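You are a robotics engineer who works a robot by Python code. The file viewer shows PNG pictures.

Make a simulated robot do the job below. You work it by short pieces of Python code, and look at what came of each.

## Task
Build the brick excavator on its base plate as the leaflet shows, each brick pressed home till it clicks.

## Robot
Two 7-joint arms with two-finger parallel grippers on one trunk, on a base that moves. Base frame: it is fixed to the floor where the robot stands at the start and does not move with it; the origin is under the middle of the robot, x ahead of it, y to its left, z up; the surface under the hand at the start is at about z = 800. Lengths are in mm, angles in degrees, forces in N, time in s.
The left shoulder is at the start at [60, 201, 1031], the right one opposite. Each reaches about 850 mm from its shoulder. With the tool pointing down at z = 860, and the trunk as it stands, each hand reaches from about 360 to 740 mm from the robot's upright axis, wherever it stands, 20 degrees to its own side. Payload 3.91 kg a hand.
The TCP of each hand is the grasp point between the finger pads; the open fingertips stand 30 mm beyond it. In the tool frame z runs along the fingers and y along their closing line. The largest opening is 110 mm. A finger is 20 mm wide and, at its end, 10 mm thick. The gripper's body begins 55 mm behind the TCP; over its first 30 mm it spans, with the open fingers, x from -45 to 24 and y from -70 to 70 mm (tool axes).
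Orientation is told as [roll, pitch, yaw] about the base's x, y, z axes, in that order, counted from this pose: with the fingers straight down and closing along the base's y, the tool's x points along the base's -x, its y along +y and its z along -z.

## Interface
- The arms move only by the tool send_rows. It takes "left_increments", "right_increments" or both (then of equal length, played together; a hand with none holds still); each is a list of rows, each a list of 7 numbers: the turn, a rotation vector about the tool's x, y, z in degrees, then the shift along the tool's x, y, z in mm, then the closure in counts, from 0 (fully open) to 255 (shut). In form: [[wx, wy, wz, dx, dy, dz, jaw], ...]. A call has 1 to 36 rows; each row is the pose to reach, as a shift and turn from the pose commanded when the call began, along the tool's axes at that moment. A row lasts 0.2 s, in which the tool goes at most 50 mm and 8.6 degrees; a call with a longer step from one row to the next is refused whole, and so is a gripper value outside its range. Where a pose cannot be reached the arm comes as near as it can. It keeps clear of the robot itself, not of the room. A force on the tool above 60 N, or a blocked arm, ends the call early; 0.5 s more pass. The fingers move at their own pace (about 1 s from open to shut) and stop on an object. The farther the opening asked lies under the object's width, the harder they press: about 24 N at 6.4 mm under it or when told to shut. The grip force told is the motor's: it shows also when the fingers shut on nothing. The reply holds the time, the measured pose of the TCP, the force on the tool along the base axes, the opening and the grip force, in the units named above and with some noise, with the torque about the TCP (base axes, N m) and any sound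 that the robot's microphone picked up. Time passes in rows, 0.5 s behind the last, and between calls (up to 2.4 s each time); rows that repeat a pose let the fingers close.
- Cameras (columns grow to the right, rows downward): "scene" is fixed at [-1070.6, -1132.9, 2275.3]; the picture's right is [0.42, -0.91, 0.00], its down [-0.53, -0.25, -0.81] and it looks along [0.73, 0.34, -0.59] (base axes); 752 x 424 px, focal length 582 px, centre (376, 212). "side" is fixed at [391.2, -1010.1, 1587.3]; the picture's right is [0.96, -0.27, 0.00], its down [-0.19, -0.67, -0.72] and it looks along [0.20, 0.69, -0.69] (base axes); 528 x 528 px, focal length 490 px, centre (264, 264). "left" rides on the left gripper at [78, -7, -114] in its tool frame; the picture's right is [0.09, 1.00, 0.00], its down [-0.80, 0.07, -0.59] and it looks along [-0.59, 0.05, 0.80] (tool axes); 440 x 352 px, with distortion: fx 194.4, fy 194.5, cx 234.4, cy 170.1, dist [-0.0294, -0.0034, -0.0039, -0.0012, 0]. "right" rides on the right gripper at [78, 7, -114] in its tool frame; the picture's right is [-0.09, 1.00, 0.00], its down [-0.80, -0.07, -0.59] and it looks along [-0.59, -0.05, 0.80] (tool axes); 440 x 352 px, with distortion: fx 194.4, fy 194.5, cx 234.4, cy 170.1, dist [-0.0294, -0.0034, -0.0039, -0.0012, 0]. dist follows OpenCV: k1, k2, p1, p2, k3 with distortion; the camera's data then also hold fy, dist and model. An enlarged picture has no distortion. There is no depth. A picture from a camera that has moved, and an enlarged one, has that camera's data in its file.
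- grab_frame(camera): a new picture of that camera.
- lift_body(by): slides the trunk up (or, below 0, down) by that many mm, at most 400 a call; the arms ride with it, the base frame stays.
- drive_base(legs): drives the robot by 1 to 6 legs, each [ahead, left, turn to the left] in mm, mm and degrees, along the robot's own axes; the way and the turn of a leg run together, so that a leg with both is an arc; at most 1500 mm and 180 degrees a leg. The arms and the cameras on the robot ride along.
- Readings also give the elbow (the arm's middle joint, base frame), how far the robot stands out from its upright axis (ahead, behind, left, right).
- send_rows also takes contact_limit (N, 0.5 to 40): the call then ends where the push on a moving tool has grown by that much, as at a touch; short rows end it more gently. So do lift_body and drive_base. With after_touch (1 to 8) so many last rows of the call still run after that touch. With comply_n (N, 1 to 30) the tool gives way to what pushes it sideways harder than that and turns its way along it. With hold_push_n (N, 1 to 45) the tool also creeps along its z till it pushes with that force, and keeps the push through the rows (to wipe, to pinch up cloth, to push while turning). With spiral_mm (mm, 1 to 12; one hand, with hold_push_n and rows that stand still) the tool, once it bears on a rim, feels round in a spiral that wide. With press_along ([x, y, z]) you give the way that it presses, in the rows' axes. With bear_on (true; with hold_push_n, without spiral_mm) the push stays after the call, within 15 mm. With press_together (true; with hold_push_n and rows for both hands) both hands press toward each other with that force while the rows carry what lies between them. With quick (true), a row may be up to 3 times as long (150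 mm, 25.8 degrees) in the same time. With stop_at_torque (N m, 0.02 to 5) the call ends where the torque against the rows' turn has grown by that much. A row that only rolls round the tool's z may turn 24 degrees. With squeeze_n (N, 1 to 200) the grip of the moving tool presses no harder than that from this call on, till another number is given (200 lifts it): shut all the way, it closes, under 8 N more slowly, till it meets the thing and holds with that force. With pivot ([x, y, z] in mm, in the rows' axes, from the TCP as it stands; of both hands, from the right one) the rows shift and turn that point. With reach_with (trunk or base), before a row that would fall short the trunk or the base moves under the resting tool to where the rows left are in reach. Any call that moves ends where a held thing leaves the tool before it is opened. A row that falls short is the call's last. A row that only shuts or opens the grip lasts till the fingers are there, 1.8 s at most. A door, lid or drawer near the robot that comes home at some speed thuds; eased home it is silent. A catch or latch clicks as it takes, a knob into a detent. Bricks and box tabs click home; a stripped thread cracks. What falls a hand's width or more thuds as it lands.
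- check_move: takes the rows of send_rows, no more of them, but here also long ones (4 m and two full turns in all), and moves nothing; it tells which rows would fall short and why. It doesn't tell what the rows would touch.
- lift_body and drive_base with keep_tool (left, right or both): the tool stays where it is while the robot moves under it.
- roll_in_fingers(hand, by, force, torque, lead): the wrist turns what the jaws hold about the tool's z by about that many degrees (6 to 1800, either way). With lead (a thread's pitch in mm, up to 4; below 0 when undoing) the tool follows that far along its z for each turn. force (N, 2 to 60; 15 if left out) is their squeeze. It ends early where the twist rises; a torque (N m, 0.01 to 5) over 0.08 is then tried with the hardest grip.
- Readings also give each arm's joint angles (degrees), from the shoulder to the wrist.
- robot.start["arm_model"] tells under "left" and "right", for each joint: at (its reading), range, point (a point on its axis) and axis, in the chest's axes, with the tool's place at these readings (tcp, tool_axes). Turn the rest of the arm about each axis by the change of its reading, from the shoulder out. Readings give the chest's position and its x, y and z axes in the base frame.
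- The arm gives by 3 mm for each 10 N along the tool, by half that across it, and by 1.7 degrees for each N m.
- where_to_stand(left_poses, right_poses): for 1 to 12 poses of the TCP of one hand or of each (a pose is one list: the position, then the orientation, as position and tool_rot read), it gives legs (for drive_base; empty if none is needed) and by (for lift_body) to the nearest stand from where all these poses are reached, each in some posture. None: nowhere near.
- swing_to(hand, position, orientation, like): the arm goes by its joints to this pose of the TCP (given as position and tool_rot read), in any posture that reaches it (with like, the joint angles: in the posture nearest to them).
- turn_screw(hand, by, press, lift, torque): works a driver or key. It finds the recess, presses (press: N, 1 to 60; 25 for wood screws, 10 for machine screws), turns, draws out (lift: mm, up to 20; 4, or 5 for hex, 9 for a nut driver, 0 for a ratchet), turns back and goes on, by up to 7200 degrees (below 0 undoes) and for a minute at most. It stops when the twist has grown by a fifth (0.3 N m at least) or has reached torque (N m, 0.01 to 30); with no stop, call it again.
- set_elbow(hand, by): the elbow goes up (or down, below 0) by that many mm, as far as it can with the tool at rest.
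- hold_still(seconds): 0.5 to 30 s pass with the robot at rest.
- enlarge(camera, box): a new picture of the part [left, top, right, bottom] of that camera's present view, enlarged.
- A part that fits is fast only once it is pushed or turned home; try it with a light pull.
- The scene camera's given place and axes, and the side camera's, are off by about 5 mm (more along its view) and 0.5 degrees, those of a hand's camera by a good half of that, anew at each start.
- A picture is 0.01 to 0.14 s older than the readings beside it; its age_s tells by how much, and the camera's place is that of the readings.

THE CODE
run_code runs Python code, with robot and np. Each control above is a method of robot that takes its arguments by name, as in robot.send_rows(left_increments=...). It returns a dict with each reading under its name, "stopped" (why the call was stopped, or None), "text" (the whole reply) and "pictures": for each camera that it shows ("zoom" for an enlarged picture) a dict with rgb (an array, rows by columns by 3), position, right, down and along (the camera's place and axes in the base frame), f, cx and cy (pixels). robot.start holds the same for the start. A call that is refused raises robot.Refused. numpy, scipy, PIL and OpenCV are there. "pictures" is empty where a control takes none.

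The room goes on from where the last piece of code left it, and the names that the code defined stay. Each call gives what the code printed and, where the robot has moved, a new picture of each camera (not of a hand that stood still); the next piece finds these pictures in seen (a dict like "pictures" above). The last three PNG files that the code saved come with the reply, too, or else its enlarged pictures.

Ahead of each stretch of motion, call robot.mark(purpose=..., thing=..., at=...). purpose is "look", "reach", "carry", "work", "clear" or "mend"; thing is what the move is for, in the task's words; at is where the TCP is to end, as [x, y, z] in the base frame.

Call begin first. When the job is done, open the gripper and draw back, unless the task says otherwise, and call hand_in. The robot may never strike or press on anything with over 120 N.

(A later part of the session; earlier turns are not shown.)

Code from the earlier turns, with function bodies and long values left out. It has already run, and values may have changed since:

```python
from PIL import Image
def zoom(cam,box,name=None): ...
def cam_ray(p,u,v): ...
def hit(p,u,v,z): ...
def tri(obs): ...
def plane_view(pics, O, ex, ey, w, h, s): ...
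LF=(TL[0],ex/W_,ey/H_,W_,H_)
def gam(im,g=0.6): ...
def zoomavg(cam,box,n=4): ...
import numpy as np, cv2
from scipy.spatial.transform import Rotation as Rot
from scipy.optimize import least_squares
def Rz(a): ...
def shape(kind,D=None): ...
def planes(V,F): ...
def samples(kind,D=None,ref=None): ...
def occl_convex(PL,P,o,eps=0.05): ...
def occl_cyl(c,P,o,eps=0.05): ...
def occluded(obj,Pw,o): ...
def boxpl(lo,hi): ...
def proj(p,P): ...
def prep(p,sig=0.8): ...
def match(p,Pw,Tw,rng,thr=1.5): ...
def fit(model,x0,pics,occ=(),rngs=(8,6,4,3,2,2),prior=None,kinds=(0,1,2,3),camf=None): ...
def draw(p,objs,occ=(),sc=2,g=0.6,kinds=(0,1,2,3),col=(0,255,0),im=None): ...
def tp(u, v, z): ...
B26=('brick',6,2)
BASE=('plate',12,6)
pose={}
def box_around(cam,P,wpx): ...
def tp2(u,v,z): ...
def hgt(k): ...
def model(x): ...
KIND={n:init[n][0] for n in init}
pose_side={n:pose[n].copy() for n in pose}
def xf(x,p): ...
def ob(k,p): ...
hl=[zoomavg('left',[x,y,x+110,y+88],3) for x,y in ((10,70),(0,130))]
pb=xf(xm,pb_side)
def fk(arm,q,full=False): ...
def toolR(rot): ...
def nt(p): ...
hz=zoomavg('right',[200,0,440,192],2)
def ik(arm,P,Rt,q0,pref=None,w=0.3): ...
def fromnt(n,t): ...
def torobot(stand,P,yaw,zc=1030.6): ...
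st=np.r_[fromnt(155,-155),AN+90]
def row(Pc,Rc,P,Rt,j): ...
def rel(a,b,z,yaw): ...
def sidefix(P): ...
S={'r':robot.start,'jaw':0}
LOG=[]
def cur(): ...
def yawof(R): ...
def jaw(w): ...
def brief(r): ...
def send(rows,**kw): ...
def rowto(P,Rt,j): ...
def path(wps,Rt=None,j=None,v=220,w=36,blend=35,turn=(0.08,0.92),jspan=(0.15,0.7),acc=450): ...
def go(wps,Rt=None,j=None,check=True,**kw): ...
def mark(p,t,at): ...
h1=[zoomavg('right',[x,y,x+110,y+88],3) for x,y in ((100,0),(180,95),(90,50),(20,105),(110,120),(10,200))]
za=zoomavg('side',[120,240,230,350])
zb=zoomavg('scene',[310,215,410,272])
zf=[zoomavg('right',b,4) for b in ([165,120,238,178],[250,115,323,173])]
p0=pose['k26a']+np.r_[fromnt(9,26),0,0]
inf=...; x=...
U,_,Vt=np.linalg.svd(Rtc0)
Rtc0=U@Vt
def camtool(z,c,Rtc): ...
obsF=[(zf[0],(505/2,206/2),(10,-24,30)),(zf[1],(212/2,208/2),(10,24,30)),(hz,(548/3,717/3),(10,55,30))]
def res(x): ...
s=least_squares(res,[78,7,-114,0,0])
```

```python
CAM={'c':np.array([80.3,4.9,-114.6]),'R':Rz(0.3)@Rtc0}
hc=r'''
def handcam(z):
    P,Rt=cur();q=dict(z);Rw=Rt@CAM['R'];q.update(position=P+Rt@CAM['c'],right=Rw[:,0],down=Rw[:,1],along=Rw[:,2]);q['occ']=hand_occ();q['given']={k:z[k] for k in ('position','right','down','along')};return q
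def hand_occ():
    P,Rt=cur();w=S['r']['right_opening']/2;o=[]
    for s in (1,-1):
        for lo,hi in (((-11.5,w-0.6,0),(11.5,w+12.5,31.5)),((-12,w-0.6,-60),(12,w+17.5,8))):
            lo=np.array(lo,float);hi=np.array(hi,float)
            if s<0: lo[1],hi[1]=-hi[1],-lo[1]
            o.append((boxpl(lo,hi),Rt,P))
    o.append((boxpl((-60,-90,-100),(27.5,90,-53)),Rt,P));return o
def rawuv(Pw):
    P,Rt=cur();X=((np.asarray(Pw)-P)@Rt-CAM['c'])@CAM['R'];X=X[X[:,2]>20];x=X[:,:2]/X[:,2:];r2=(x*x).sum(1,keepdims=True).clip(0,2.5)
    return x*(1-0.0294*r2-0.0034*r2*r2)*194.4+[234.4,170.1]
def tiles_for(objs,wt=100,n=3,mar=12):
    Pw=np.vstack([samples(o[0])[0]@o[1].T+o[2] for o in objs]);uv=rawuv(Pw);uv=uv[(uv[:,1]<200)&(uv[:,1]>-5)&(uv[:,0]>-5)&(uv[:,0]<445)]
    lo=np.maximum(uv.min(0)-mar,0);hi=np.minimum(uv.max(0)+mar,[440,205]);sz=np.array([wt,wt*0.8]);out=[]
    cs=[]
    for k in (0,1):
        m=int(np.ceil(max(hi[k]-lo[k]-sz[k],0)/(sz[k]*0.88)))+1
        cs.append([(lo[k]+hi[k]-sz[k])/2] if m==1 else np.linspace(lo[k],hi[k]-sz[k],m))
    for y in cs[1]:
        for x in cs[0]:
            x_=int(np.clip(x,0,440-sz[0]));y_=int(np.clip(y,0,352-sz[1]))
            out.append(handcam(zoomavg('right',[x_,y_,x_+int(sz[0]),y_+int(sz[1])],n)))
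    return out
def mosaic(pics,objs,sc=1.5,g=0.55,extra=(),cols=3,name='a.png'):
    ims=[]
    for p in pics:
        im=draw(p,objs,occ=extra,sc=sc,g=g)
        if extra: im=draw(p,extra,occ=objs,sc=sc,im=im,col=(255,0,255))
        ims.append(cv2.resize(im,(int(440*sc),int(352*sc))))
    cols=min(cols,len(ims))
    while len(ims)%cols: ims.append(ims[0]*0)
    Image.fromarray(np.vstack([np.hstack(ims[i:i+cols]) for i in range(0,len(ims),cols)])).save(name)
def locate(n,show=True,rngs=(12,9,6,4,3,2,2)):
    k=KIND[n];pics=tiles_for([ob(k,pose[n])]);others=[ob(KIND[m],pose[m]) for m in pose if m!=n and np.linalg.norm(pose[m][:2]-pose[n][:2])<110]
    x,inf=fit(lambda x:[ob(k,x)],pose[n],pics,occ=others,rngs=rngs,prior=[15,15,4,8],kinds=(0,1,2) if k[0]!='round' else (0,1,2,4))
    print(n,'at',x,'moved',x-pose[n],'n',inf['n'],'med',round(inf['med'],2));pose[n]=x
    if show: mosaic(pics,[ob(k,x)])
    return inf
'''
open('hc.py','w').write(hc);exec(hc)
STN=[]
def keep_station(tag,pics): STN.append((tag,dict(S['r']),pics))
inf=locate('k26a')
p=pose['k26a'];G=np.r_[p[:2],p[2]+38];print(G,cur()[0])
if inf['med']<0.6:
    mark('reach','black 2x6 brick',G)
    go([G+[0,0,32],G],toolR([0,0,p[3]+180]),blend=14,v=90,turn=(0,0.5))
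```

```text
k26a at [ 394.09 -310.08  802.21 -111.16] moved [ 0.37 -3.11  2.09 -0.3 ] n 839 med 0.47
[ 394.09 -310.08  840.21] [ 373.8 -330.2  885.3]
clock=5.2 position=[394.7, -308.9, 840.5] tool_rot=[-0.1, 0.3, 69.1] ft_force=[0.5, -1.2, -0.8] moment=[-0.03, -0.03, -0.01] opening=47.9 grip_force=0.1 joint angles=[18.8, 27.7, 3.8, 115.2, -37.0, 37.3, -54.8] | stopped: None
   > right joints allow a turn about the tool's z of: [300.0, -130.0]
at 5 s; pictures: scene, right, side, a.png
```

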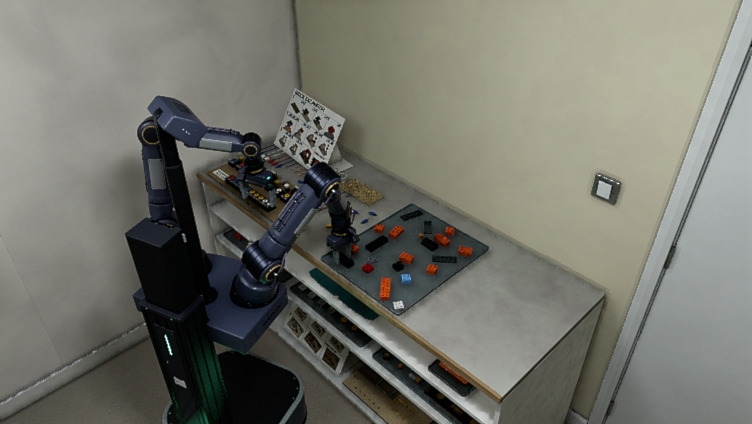

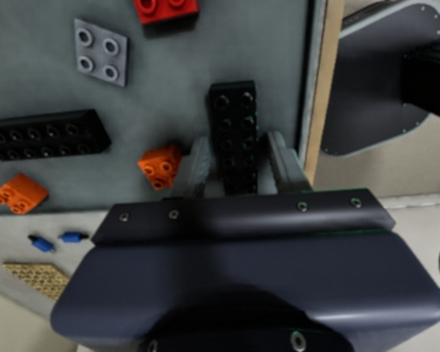

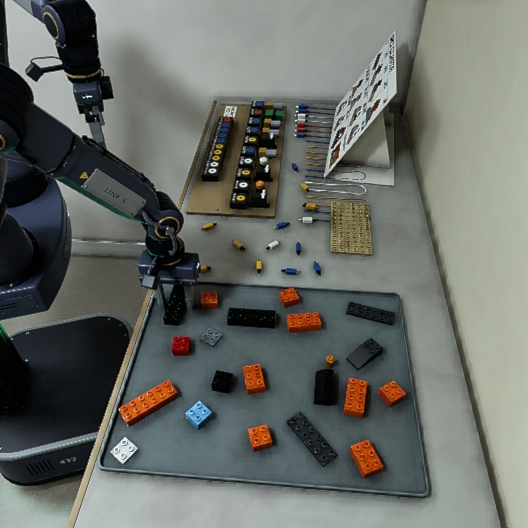

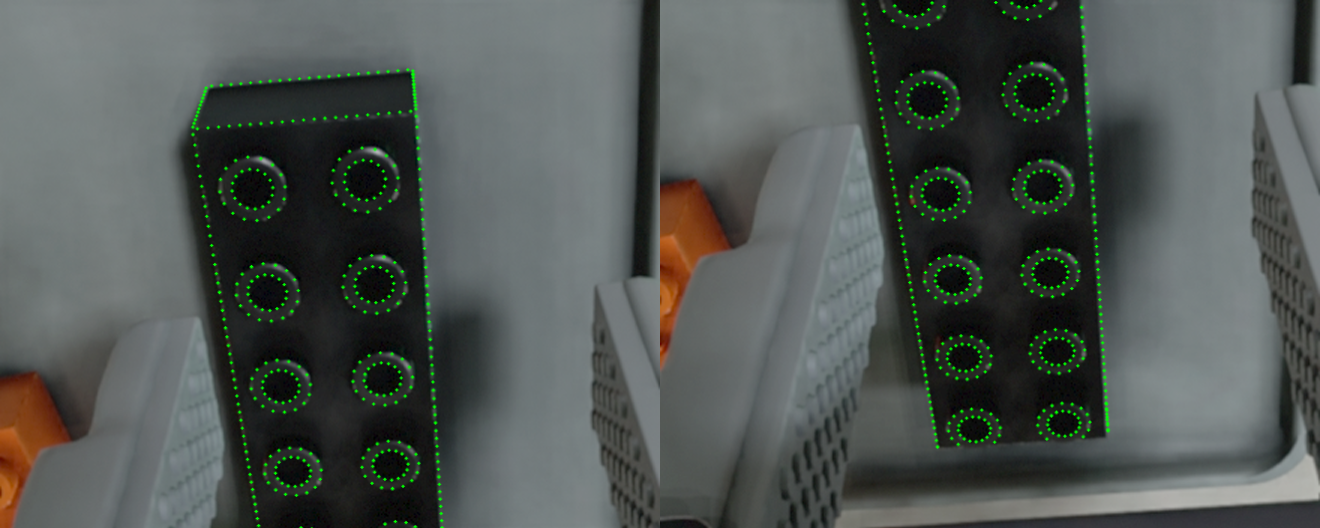

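```python
def intool(p,R=None):
    P,Rt=cur();Rb=Rz(p[3]) if R is None else R
    return Rt.T@(np.array(p[:3])-P),Rt.T@Rb
inf=locate('k26a',show=False,rngs=(6,4,3,2,2));t,Rb=intool(pose['k26a']);print(t)
P,Rt=cur();z=zoom('right',[100,100,200,180]);print('given cam',Rt.T@(z['position']-P))
send([[0,0,0,0,0,0,255]])
P,Rt=cur();z=zoom('right',[100,100,200,180]);print('given cam',Rt.T@(z['position']-P))
def fit6(k,R,t,pics,occ=(),rngs=(8,6,4,3,2,2),prior=(10,10,10,3,3,5),kinds=(0,1,2)):
    md=lambda x:[(k,R@Rot.from_rotvec(x[3:],degrees=True).as_matrix(),t+x[:3])]
    x,inf=fit(md,np.zeros(6),pics,occ=occ,rngs=rngs,prior=prior,kinds=kinds);o=md(x)[0];return o,inf
o0=ob(B26,pose['k26a']);pics=tiles_for([o0],wt=80)
o,inf=fit6(B26,o0[1],o0[2],pics);t,Rb=intool(o[2],o[1]);print(t,Rot.from_matrix(Rb@np.diag([1,-1,-1])).as_rotvec(degrees=True),inf['med'])
mosaic(pics,[o],cols=2)
zz=zoomavg('side',[130,255,210,335]);Image.fromarray(gam(cv2.resize(zz['rgb'],None,fx=2,fy=2,interpolation=cv2.INTER_CUBIC),0.6)).save('b.png')
```

```text
k26a at [ 394.68 -309.75  802.91 -111.18] moved [ 0.59  0.33  0.7  -0.02] n 558 med 0.46
[ 0.6  -0.22 37.59]
given cam [  78.29    7.6  -113.31]
clock=6.3 position=[394.1, -308.5, 840.9] tool_rot=[-0.3, -0.1, 69.0] ft_force=[0.0, 1.0, 0.1] moment=[-0.03, 0.04, 0.02] opening=30.7 grip_force=23.9 joint angles=[19.1, 27.5, 4.0, 115.3, -36.7, 37.0, -55.2] | stopped: None
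   > right_mean force: [0.16, -0.28, 0.12]
   > right joints allow a turn about the tool's z of: [300.0, -130.0]
given cam [  77.68    8.07 -113.48]
[ 1.28 -0.47 38.11] [ 0.92 -0.19  0.57] 0.4791635121886757
at 6 s; pictures: scene, right, side, a.png, b.png
```

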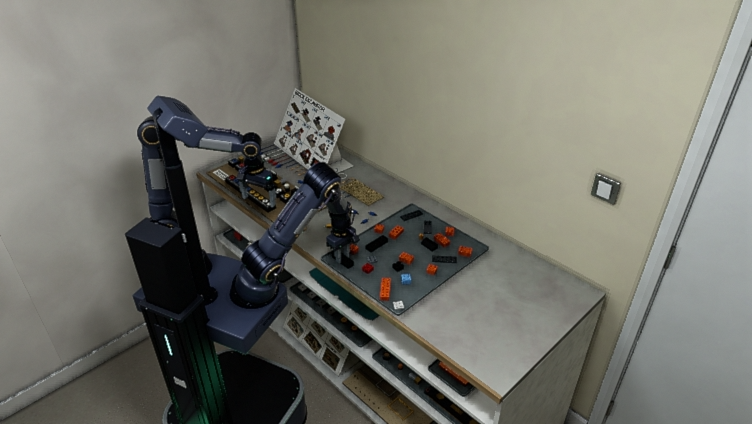

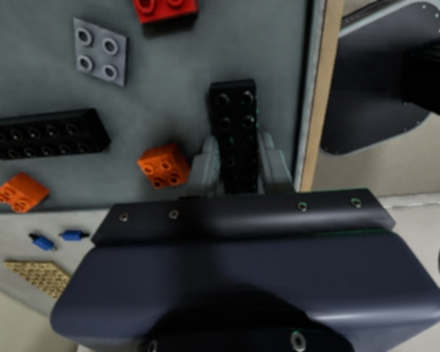

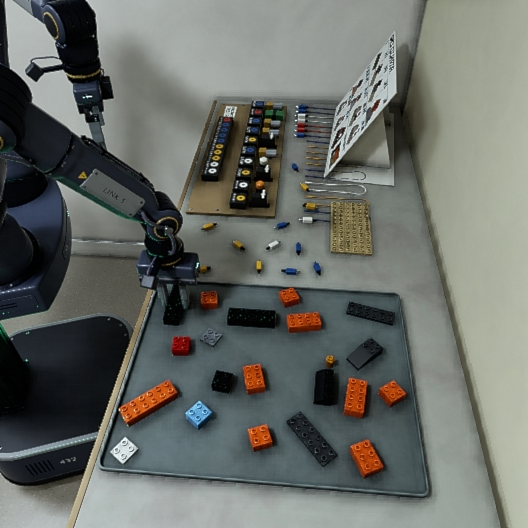

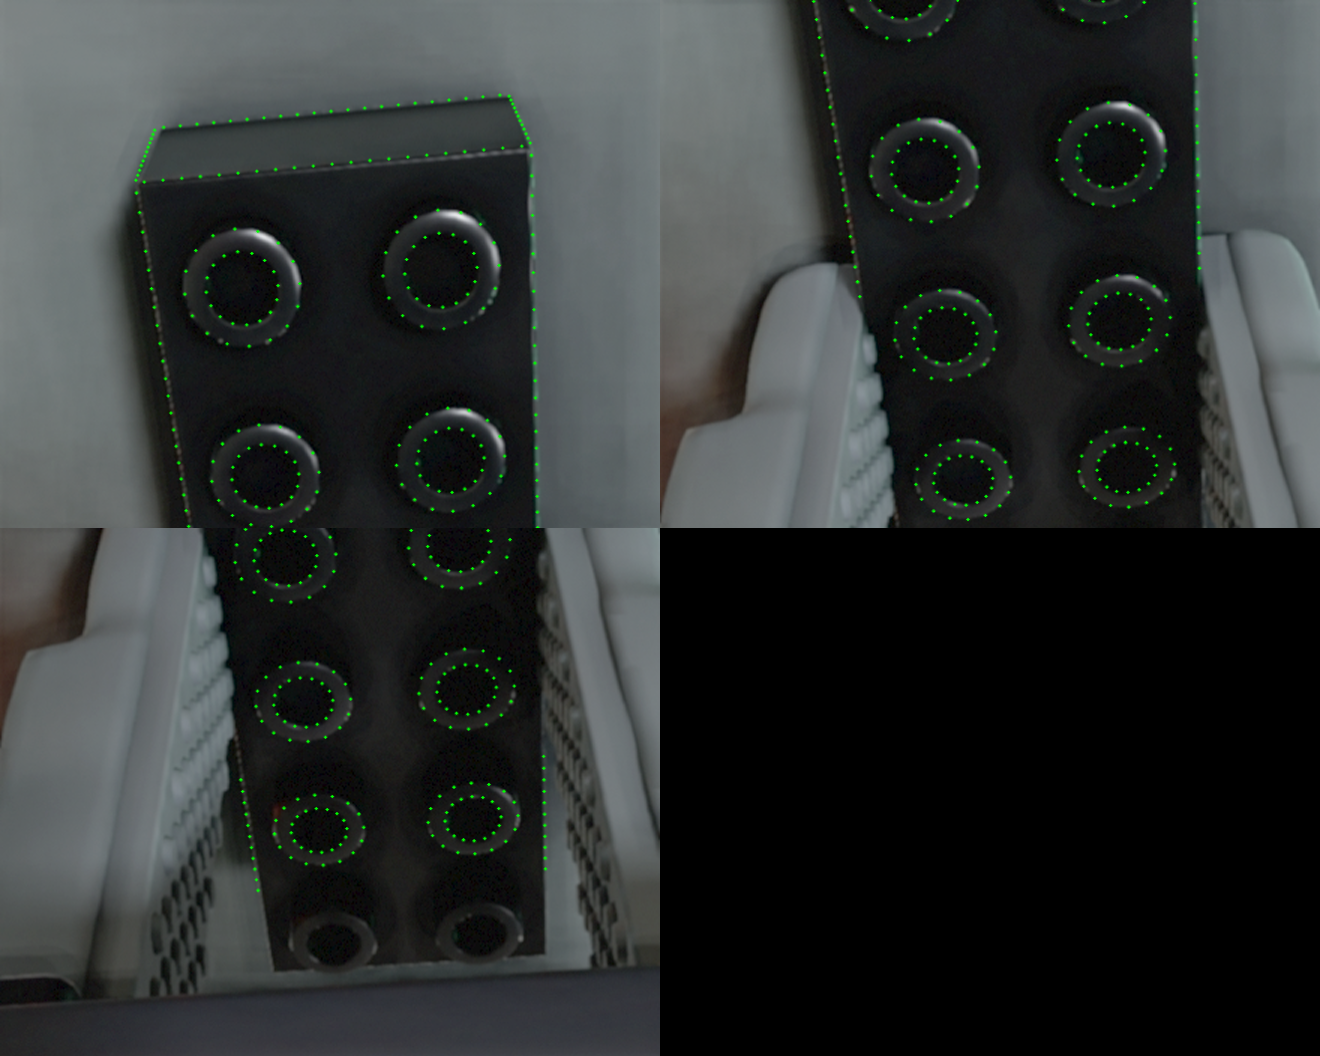

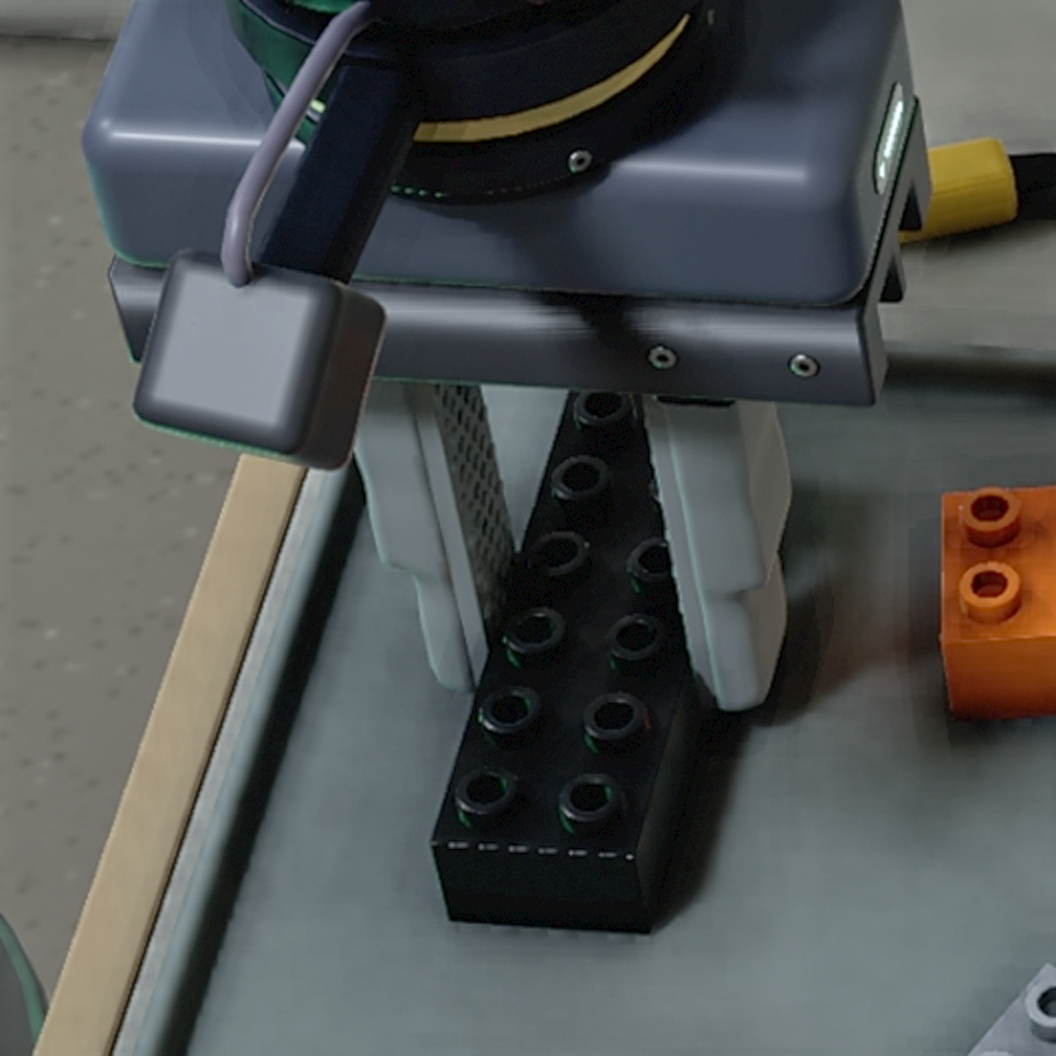

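```python
def lcam():
    z=robot.grab_frame(camera='left')['pictures']['left'];print('left cam',z['position'],np.round(z['along'],4).tolist(),S['r']['left_position'])
print(hl[0]['position'],np.round(hl[0]['along'],4).tolist());lcam()
HELD={'n':'k26a','t':t,'R':Rb}
P,Rt=cur()
mark('carry','black 2x6 brick',[float(v) for v in np.r_[fromnt(879,203),880]])
go([P+[0,0,100]],v=160);lcam()
print(S['r']['robot x, y, heading'],S['r']['chest position'],st)
```

```text
[ 230.2  -27.  1195.4] [0.5912, 0.0524, -0.8048]
left cam [ 230.5  -27.4 1195.2] [0.5904, 0.053, -0.8053] [308.8, -21.0, 1082.0]
clock=7.8 position=[394.2, -305.9, 940.4] tool_rot=[-0.3, -0.1, 69.0] ft_force=[-0.4, 0.9, -0.2] moment=[-0.02, 0.0, 0.0] opening=30.7 grip_force=24.0 joint angles=[18.0, 14.5, 9.1, 111.6, -27.8, 53.6, -61.8] | stopped: None
   > right joints allow a turn about the tool's z of: [290.0, -120.0]
left cam [ 230.5  -27.4 1195.3] [0.5904, 0.053, -0.8054] [308.8, -20.9, 1082.0]
[-2.4, 1.5, 0.2] [1.6, -0.3, 1030.1] [  87.15 -201.13   68.43]
at 8 s; pictures: scene, right, side
```

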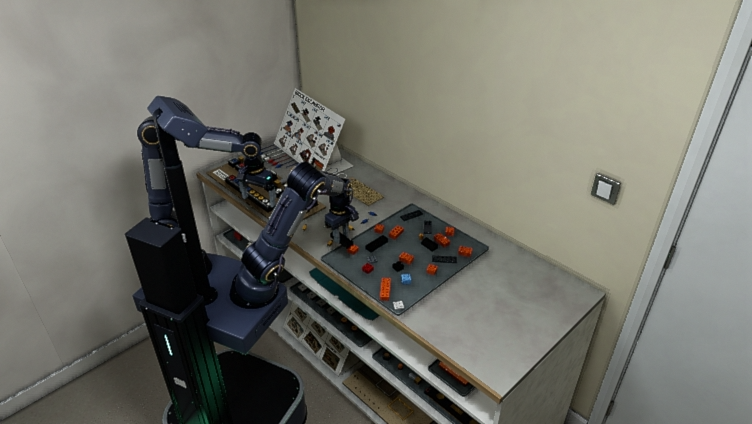

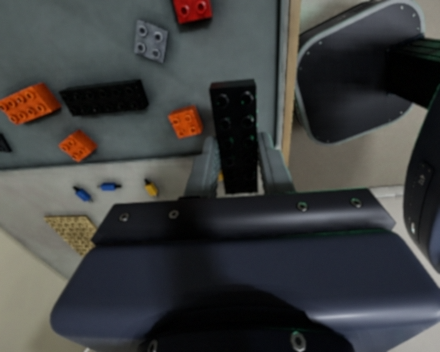

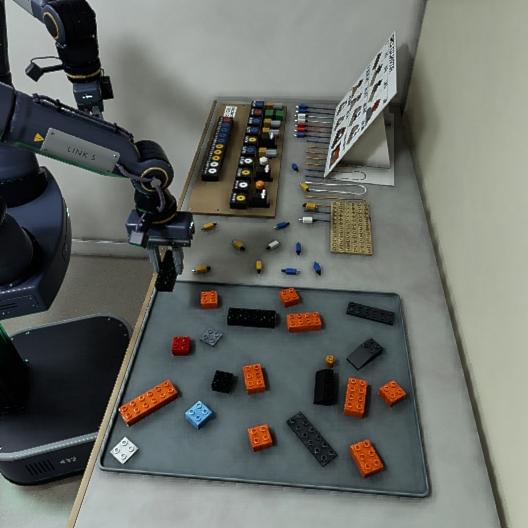

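```python
def basepose(): return np.array(S['r']['robot x, y, heading'])
b0=basepose();th=np.radians(st[2]-b0[2]);d=Rz(-b0[2])[:2,:2]@(fromnt(65,-155)-b0[:2])
V=np.array([[np.sin(th),-(1-np.cos(th))],[1-np.cos(th),np.sin(th)]])/th
a,l=np.linalg.solve(V,d);print(a,l,np.degrees(th))
r=robot.drive_base(legs=[[float(a),float(l),float(np.degrees(th))]]);S['r']=r;print(r['text']);print(nt(basepose()),nt(np.array(r['chest position'])))
```

```text
-96.32881469154461 -152.16936428653216 68.22737127578897
clock: 11.2
left_position: [142.8, 105.6, 1083.1]
left_tool_rot: [0.1, 0.1, 67.1]
left_ft_force: [-0.4, 0.2, 0.2]
left_moment: [0.0, -0.01, 0.03]
left_opening: 110.0
left_grip_force: 0.1
left_joint angles: [-42.3, 19.9, 9.8, 99.8, -15.9, 77.3, 57.8]
left_elbow: [-157.6, 55.7, 1357.4]
right_position: [441.2, 72.3, 940.2]
right_tool_rot: [-0.3, -0.1, 136.2]
right_ft_force: [-0.1, -0.5, -0.5]
right_moment: [0.03, 0.0, 0.03]
right_opening: 30.7
right_grip_force: 23.9
right_joint angles: [18.0, 14.5, 9.1, 111.6, -27.8, 53.6, -61.8]
right_elbow: [371.7, -171.0, 1326.0]
trunk travel left (down, up): [-475.0, 115.0]
robot x, y, heading: [6.8, -166.9, 66.9]
stands out: [454.0, 287.0, 304.0, 404.0]
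chest position: [5.5, -169.3, 1030.6]
chest axes: [[0.3895, 0.921, -0.0014], [-0.921, 0.3895, 0.0006], [0.0011, 0.001, 1.0]]
[  67.69 -152.71] [  67.36 -155.42]
at 11 s; pictures: scene, right, left, side
```

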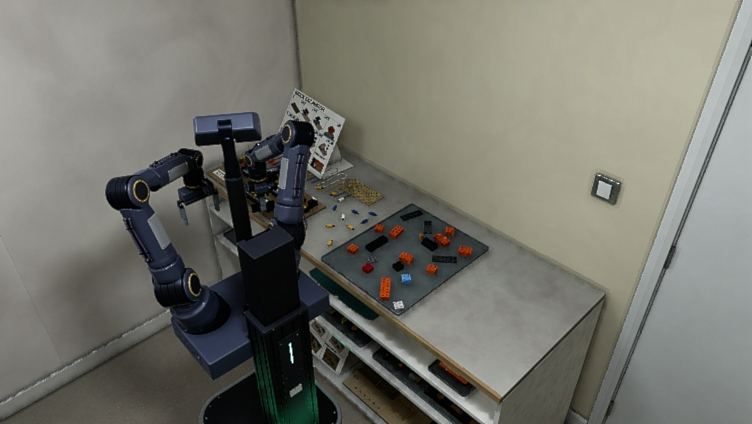

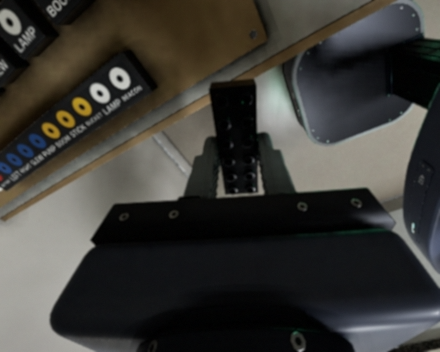

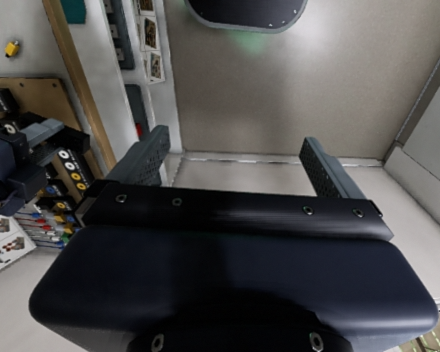

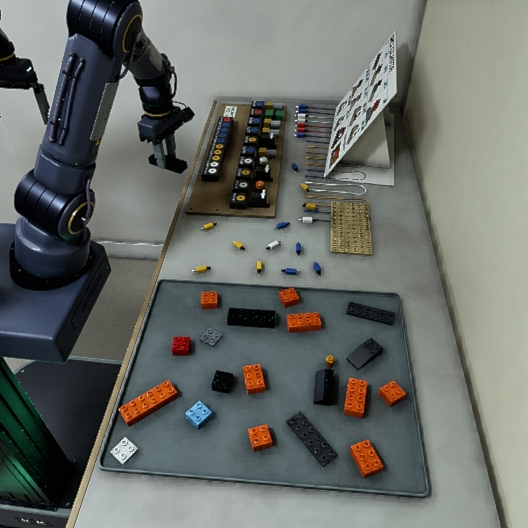

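```python
zg=zoomavg('left',[110,0,260,120],2);Image.fromarray(gam(cv2.resize(zg['rgb'],None,fx=3,fy=3,interpolation=cv2.INTER_CUBIC),0.7)).save('a.png')
zg2=zoomavg('right',[260,0,440,150],2);Image.fromarray(gam(cv2.resize(zg2['rgb'],None,fx=3,fy=3,interpolation=cv2.INTER_CUBIC),0.7)).save('b.png')
P,Rt=cur();print('given cam',Rt.T@(zg2['position']-P))
pics=[zoom('scene',[x,y,x+80,y+45]) for y in (110,125,135) for x in (270,275) for k in range(3)]
leaf=plane_view(pics,*LF,7);Image.fromarray(gam(leaf,0.7)[800:,1450:]).save('c.png')
```

```text
given cam [  78.17    6.29 -112.57]
at 11 s; pictures: a.png, b.png, c.png
```

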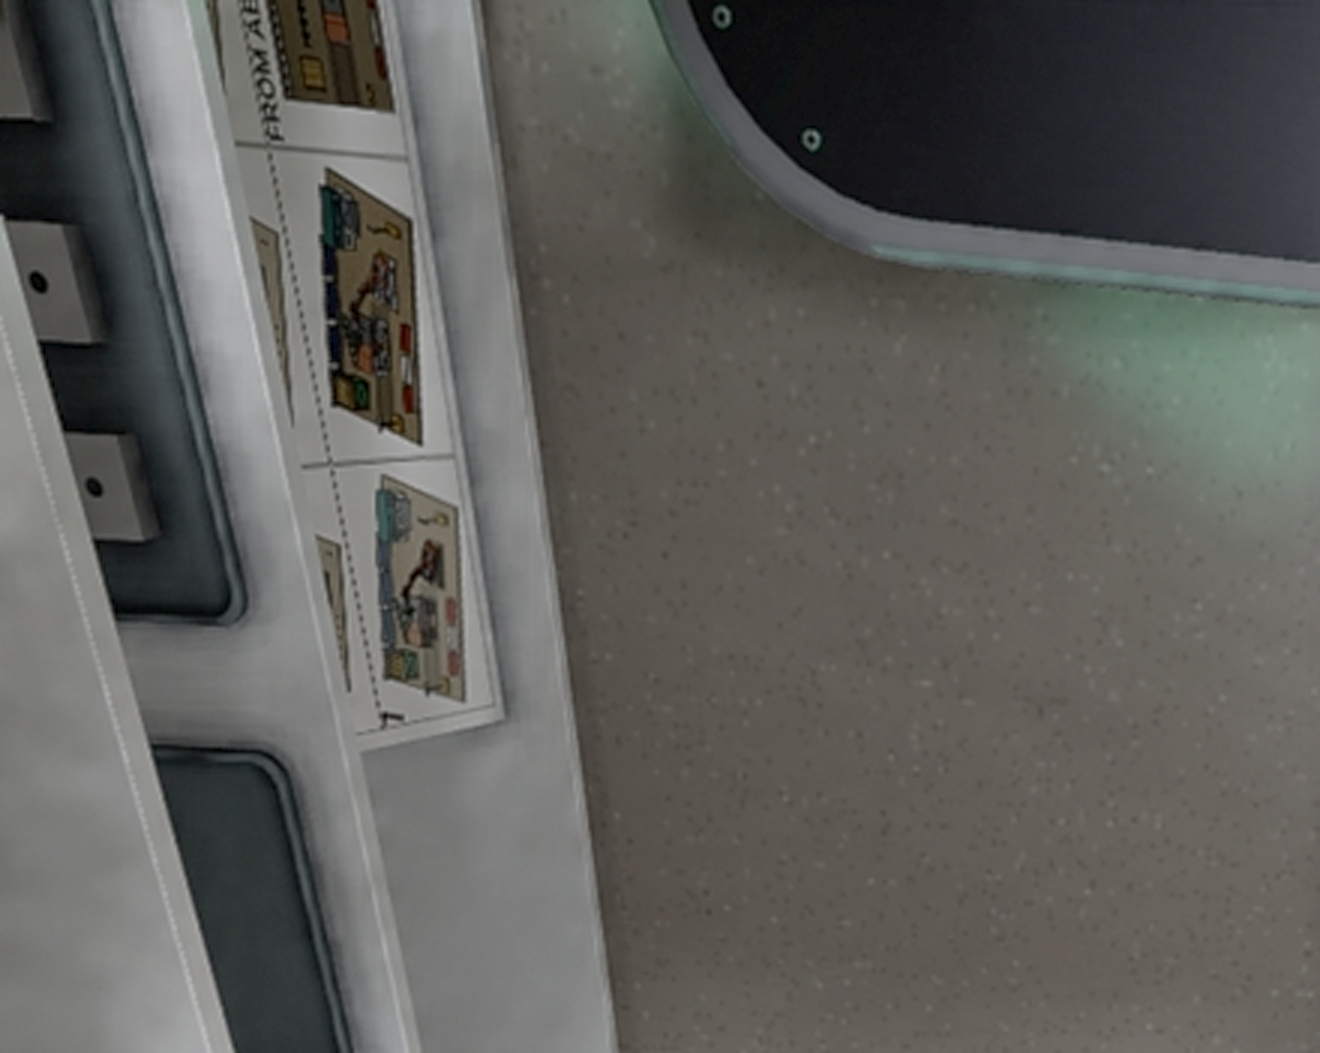

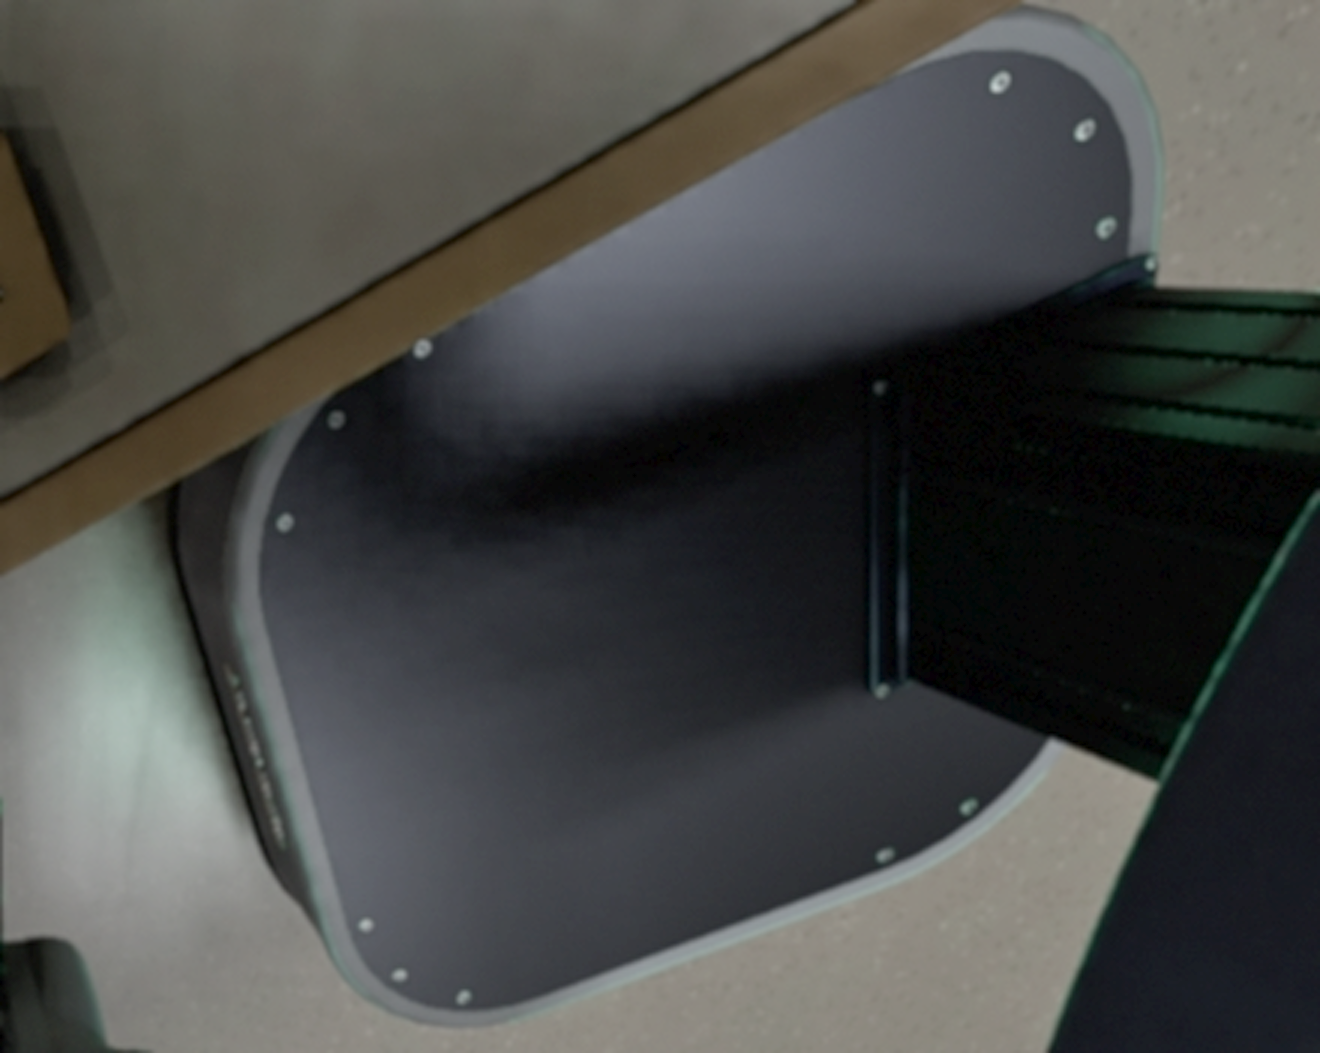

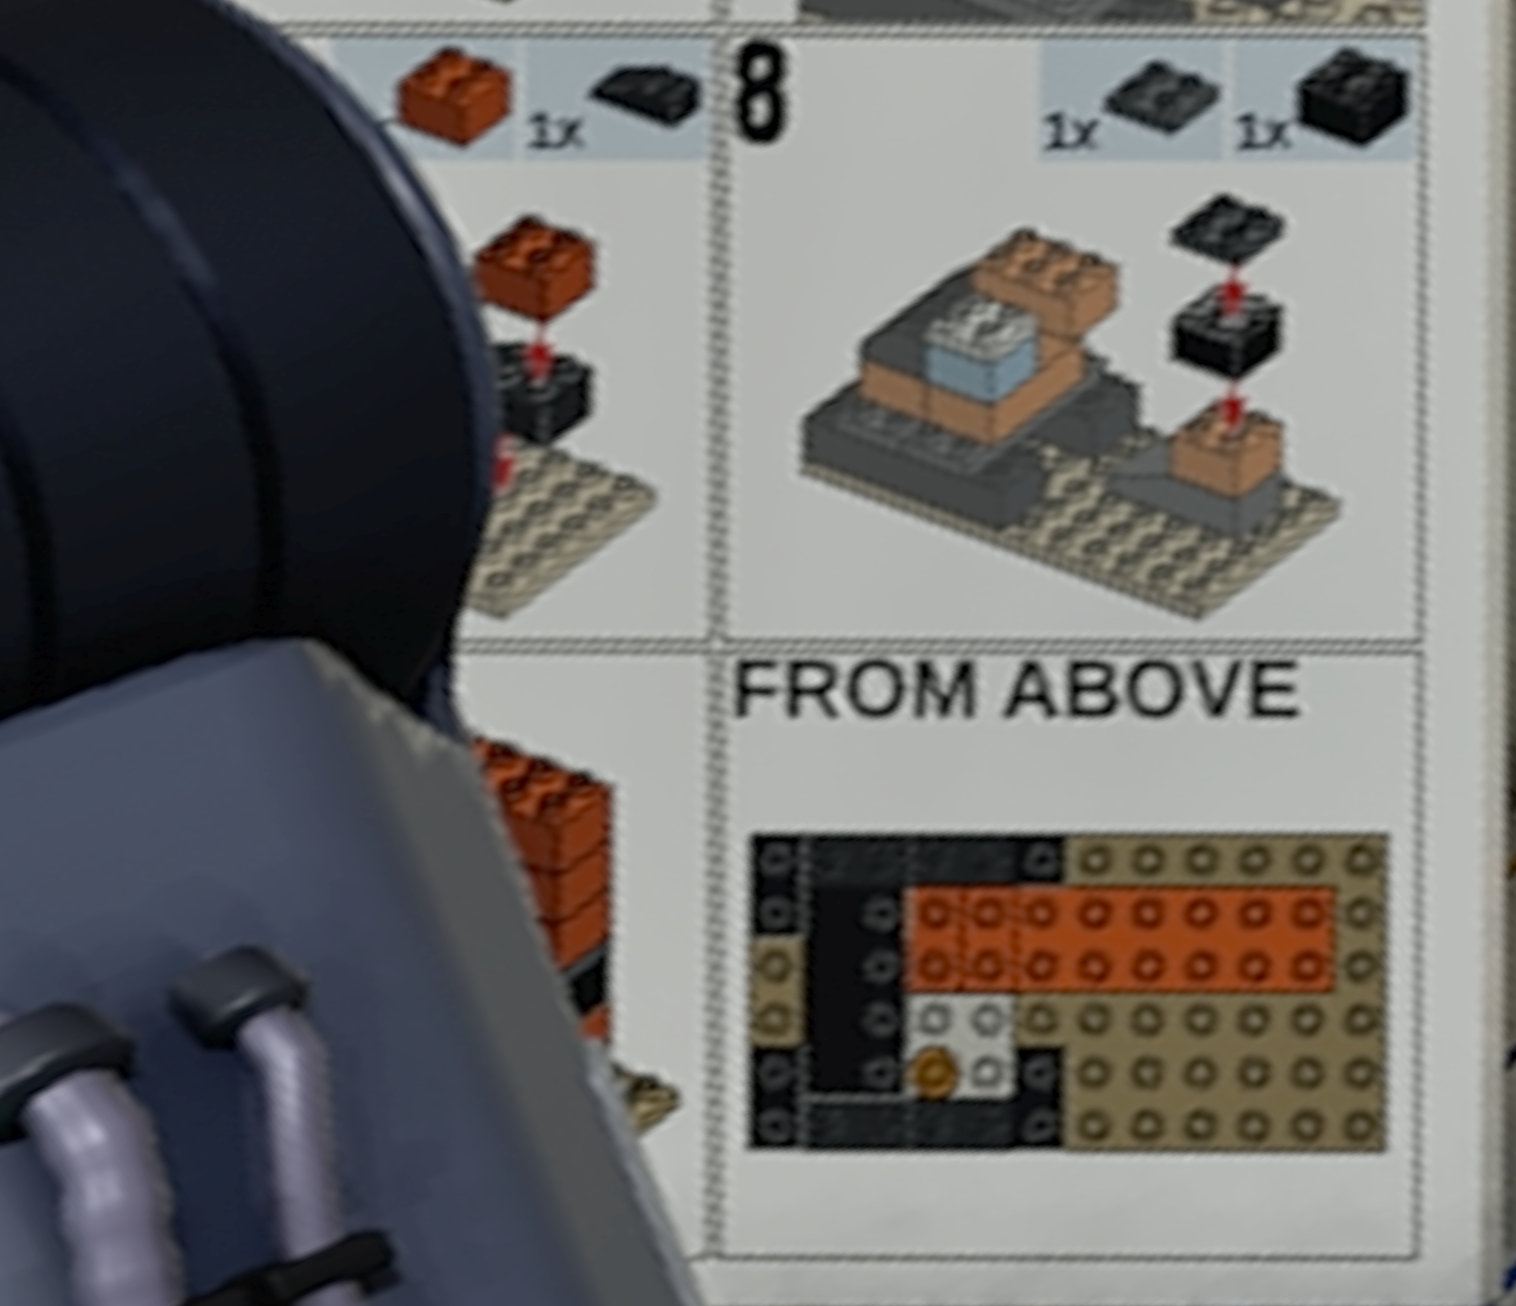

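```python
for z in (20,50,80): print(z,nt(hit(zg,483/3,0,z)),nt(hit(zg,618/3,1050/3,z)))
print('mid shelf',[ (z,nt(hit(zg,190/3,0,z))) for z in (250,300,350)])
print('base',nt(hit(zg,648/3,0,240)),nt(hit(zg,648/3,0,30)),[ (Rz(-basepose()[2])@(hit(zg2,u/3,v/3,z)-np.r_[S['r']['chest position'][:2],0])).round() for u,v,z in ((200,680,30),(262,720,240))])
```

```text
20 [429.41 -19.74] [419.59 568.33]
50 [420.96 -17.35] [411.39 555.73]
80 [412.5  -14.96] [403.18 543.12]
mid shelf [(250, array([490.72,   6.71])), (300, array([469.96,  10.27])), (350, array([449.21,  13.82]))]
base [295.64  -6.85] [339.05 -24.59] [array([240., -16.,  30.]), array([237., -50., 240.])]
at 11 s; pictures: none, as the robot has not moved
```

```python
b0=basepose();c=np.array(S['r']['chest position'][:2]);d=Rz(-b0[2])[:2,:2]@(fromnt(152,-155)-c)
r=robot.drive_base(legs=[[float(d[0]),float(d[1]),float(st[2]-b0[2])]]);S['r']=r;brief(r);print(nt(basepose()),nt(np.array(r['chest position'])),basepose())
# model layout: name -> (i centre, j centre, level in plates, turn of the piece's own x against the plate's length, plate frame)
PLAN={'k26a':(2.5,4.5,0,0),'k26b':(2.5,0.5,0,0),'p26a':(1.5,2.5,3,90),'p26b':(3.5,2.5,3,90),'o24a':(1.5,2.5,4,90),'o24b':(3.5,2.5,4,90),
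'blue':(3.5,1.5,7,0),'o22a':(3.5,3.5,7,0),'s45':(1.5,2.5,7,0),'white':(3.5,1.5,10,0),'o23a':(4,3.5,10,0),'s25':(8.5,3.5,0,0),'o22c':(9.5,3.5,3,0),
'k22':(9.5,3.5,6,0),'grey':(9.5,3.5,9,0),'o23b':(5,3.5,13,0),'o22d':(9.5,3.5,10,0),'o22b':(9.5,3.5,13,0),'yel':(3,1,11,0),'o26':(7.5,3.5,16,0)}
def slot(n):
    i,j,l,a=PLAN[n];return np.array([(i-5.5)*16,(j-2.5)*16,6.4*(l+1)]),Rz(a)
PLATE={'R':Rz(pb[3]),'t':pb[:3].copy()}
def placed_obj(n,R=None,t=None):
    R=PLATE['R'] if R is None else R;t=PLATE['t'] if t is None else t;s,Rs=slot(n);return (KIND[n],R@Rs,t+R@s)
for n in PLAN: print(n,nt(placed_obj(n)[2]).round(),placed_obj(n)[2][2].round(1),end=' | ')
# draw my model in a leaflet-like view
view=dict(rgb=np.full((700,900,3),255,np.uint8),f=15000,cx=450,cy=420)
al=-np.array([np.sin(np.radians(37))*np.cos(np.radians(30)),-np.cos(np.radians(37))*np.cos(np.radians(30)),0.5]);rt=np.cross(al,[0,0,1]);rt/=np.linalg.norm(rt)
view.update(along=al,right=rt,down=np.cross(al,rt),position=np.array([0,0,30])-4000*al)
objs=[(BASE,np.eye(3),np.zeros(3))]+[placed_obj(n,np.eye(3),np.zeros(3)) for n in PLAN]
Image.fromarray(draw(view,objs,sc=1,col=(0,0,0))).save('a.png')
```

```text
clock=15.3 position=[500.6, 58.8, 940.2] tool_rot=[-0.3, -0.1, 137.5] ft_force=[-0.7, 0.3, 0.5] moment=[0.01, -0.02, -0.01] opening=30.7 grip_force=23.8 joint angles=[18.0, 14.5, 9.1, 111.6, -27.8, 53.6, -61.8] | stopped: stopped in leg 1: the robot was blocked (the scanner: something stands in the base's way); the commanded pose is now the measured one
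   > stops so far: 1
   > stopped in leg 1: the robot was blocked (the scanner: something stands in the base's way); the commanded pose is now the measured one
[ 138.31 -151.56] [ 137.03 -153.47] [  72.9 -191.8   68.5]
k26a [879. 203.] 806.6 | k26b [815. 203.] 806.6 | p26a [847. 219.] 825.8 | p26b [847. 187.] 825.8 | o24a [847. 219.] 832.2 | o24b [847. 187.] 832.2 | blue [831. 187.] 851.4 | o22a [863. 187.] 851.4 | s45 [847. 219.] 851.4 | white [831. 187.] 870.6 | o23a [863. 179.] 870.6 | s25 [863. 107.] 806.6 | o22c [863.  91.] 825.8 | k22 [863.  91.] 845.0 | grey [863.  91.] 864.2 | o23b [863. 163.] 889.8 | o22d [863.  91.] 870.6 | o22b [863.  91.] 889.8 | yel [823. 195.] 877.0 | o26 [863. 123.] 909.0 |
at 15 s; pictures: scene, right, left, side, a.png
```

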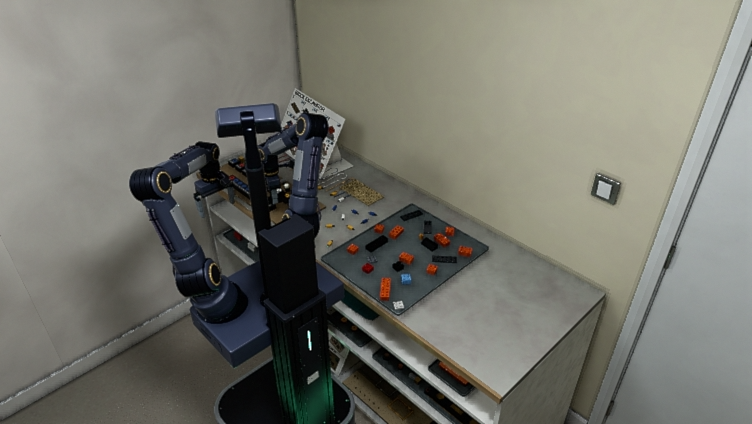

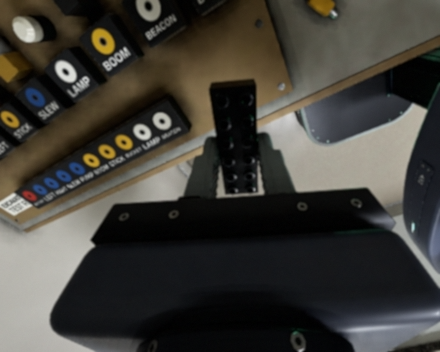

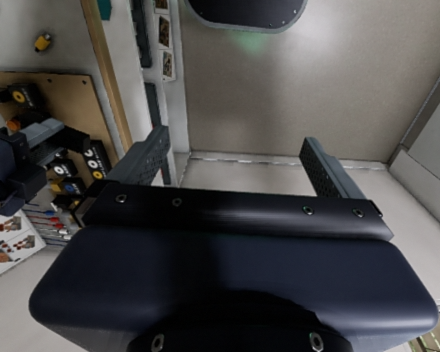

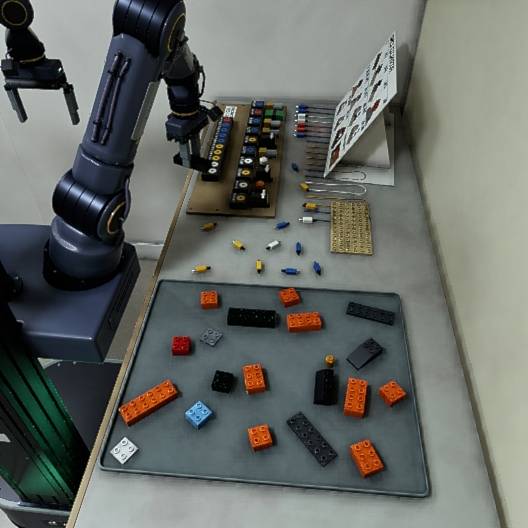

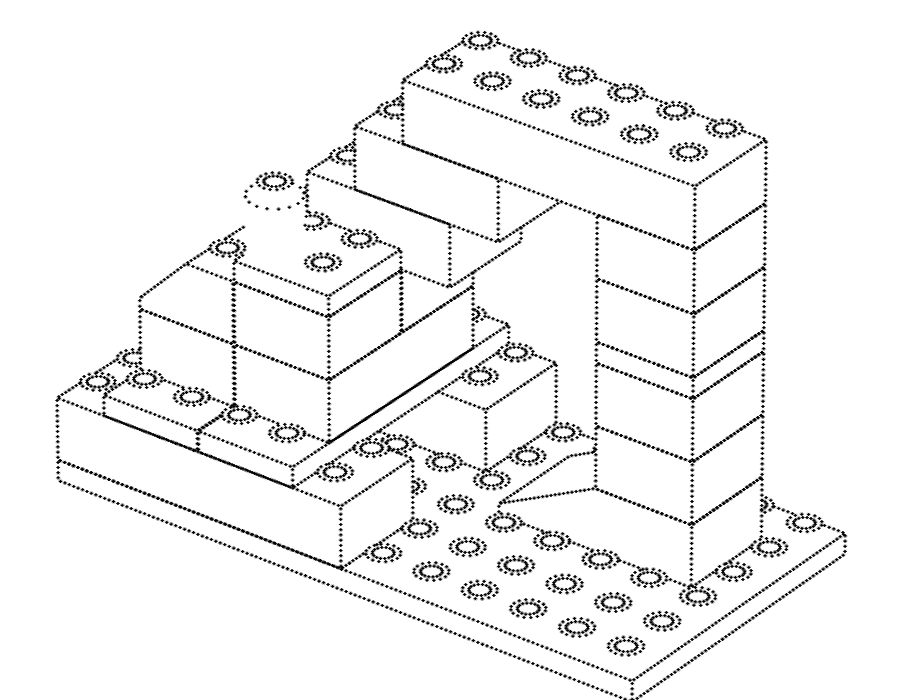

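```python
def tool_for(n,held,Rp=None,tp_=None,flip=None):
    """tool pose that puts the held piece on its slot; picks the symmetric turn nearest to yaw 'flip'"""
    k,R,t=placed_obj(n,Rp,tp_);best=None
    syms=(0,90,180,270) if k[1]==k[2] else ((0,) if k[0]=='slope' else (0,180))
    for s in syms:
        Rt=R@Rz(s)@held['R'].T;d=abs((yawof(Rt)-flip+180)%360-180)
        if best is None or d<best[0]: best=(d,Rt)
    Rt=best[1];return t-Rt@held['t'],Rt
Pt,Rt=tool_for('k26a',HELD,flip=68);print(Pt,yawof(Rt))
Rt=toolR([0,0,yawof(Rt)]);H=Pt+[0,0,19]
mark('carry','black 2x6 brick',Pt)
r=go([np.r_[fromnt(720,205),935],H+[0,0,30],H],Rt,blend=60)
```

```text
[ 892.82 -132.67  844.73] 68.99448111898607
clock=18.5 position=[892.4, -133.2, 862.3] tool_rot=[-0.2, 0.0, 68.9] ft_force=[-0.5, 0.4, -0.9] moment=[0.01, 0.0, -0.03] opening=30.7 grip_force=23.8 joint angles=[55.9, 51.7, -9.2, 36.5, -2.7, 74.3, -60.8] | stopped: None
   > right joints allow a turn about the tool's z of: [240.0, -120.0]
   > stops so far: 1
at 19 s; pictures: scene, right, side
```

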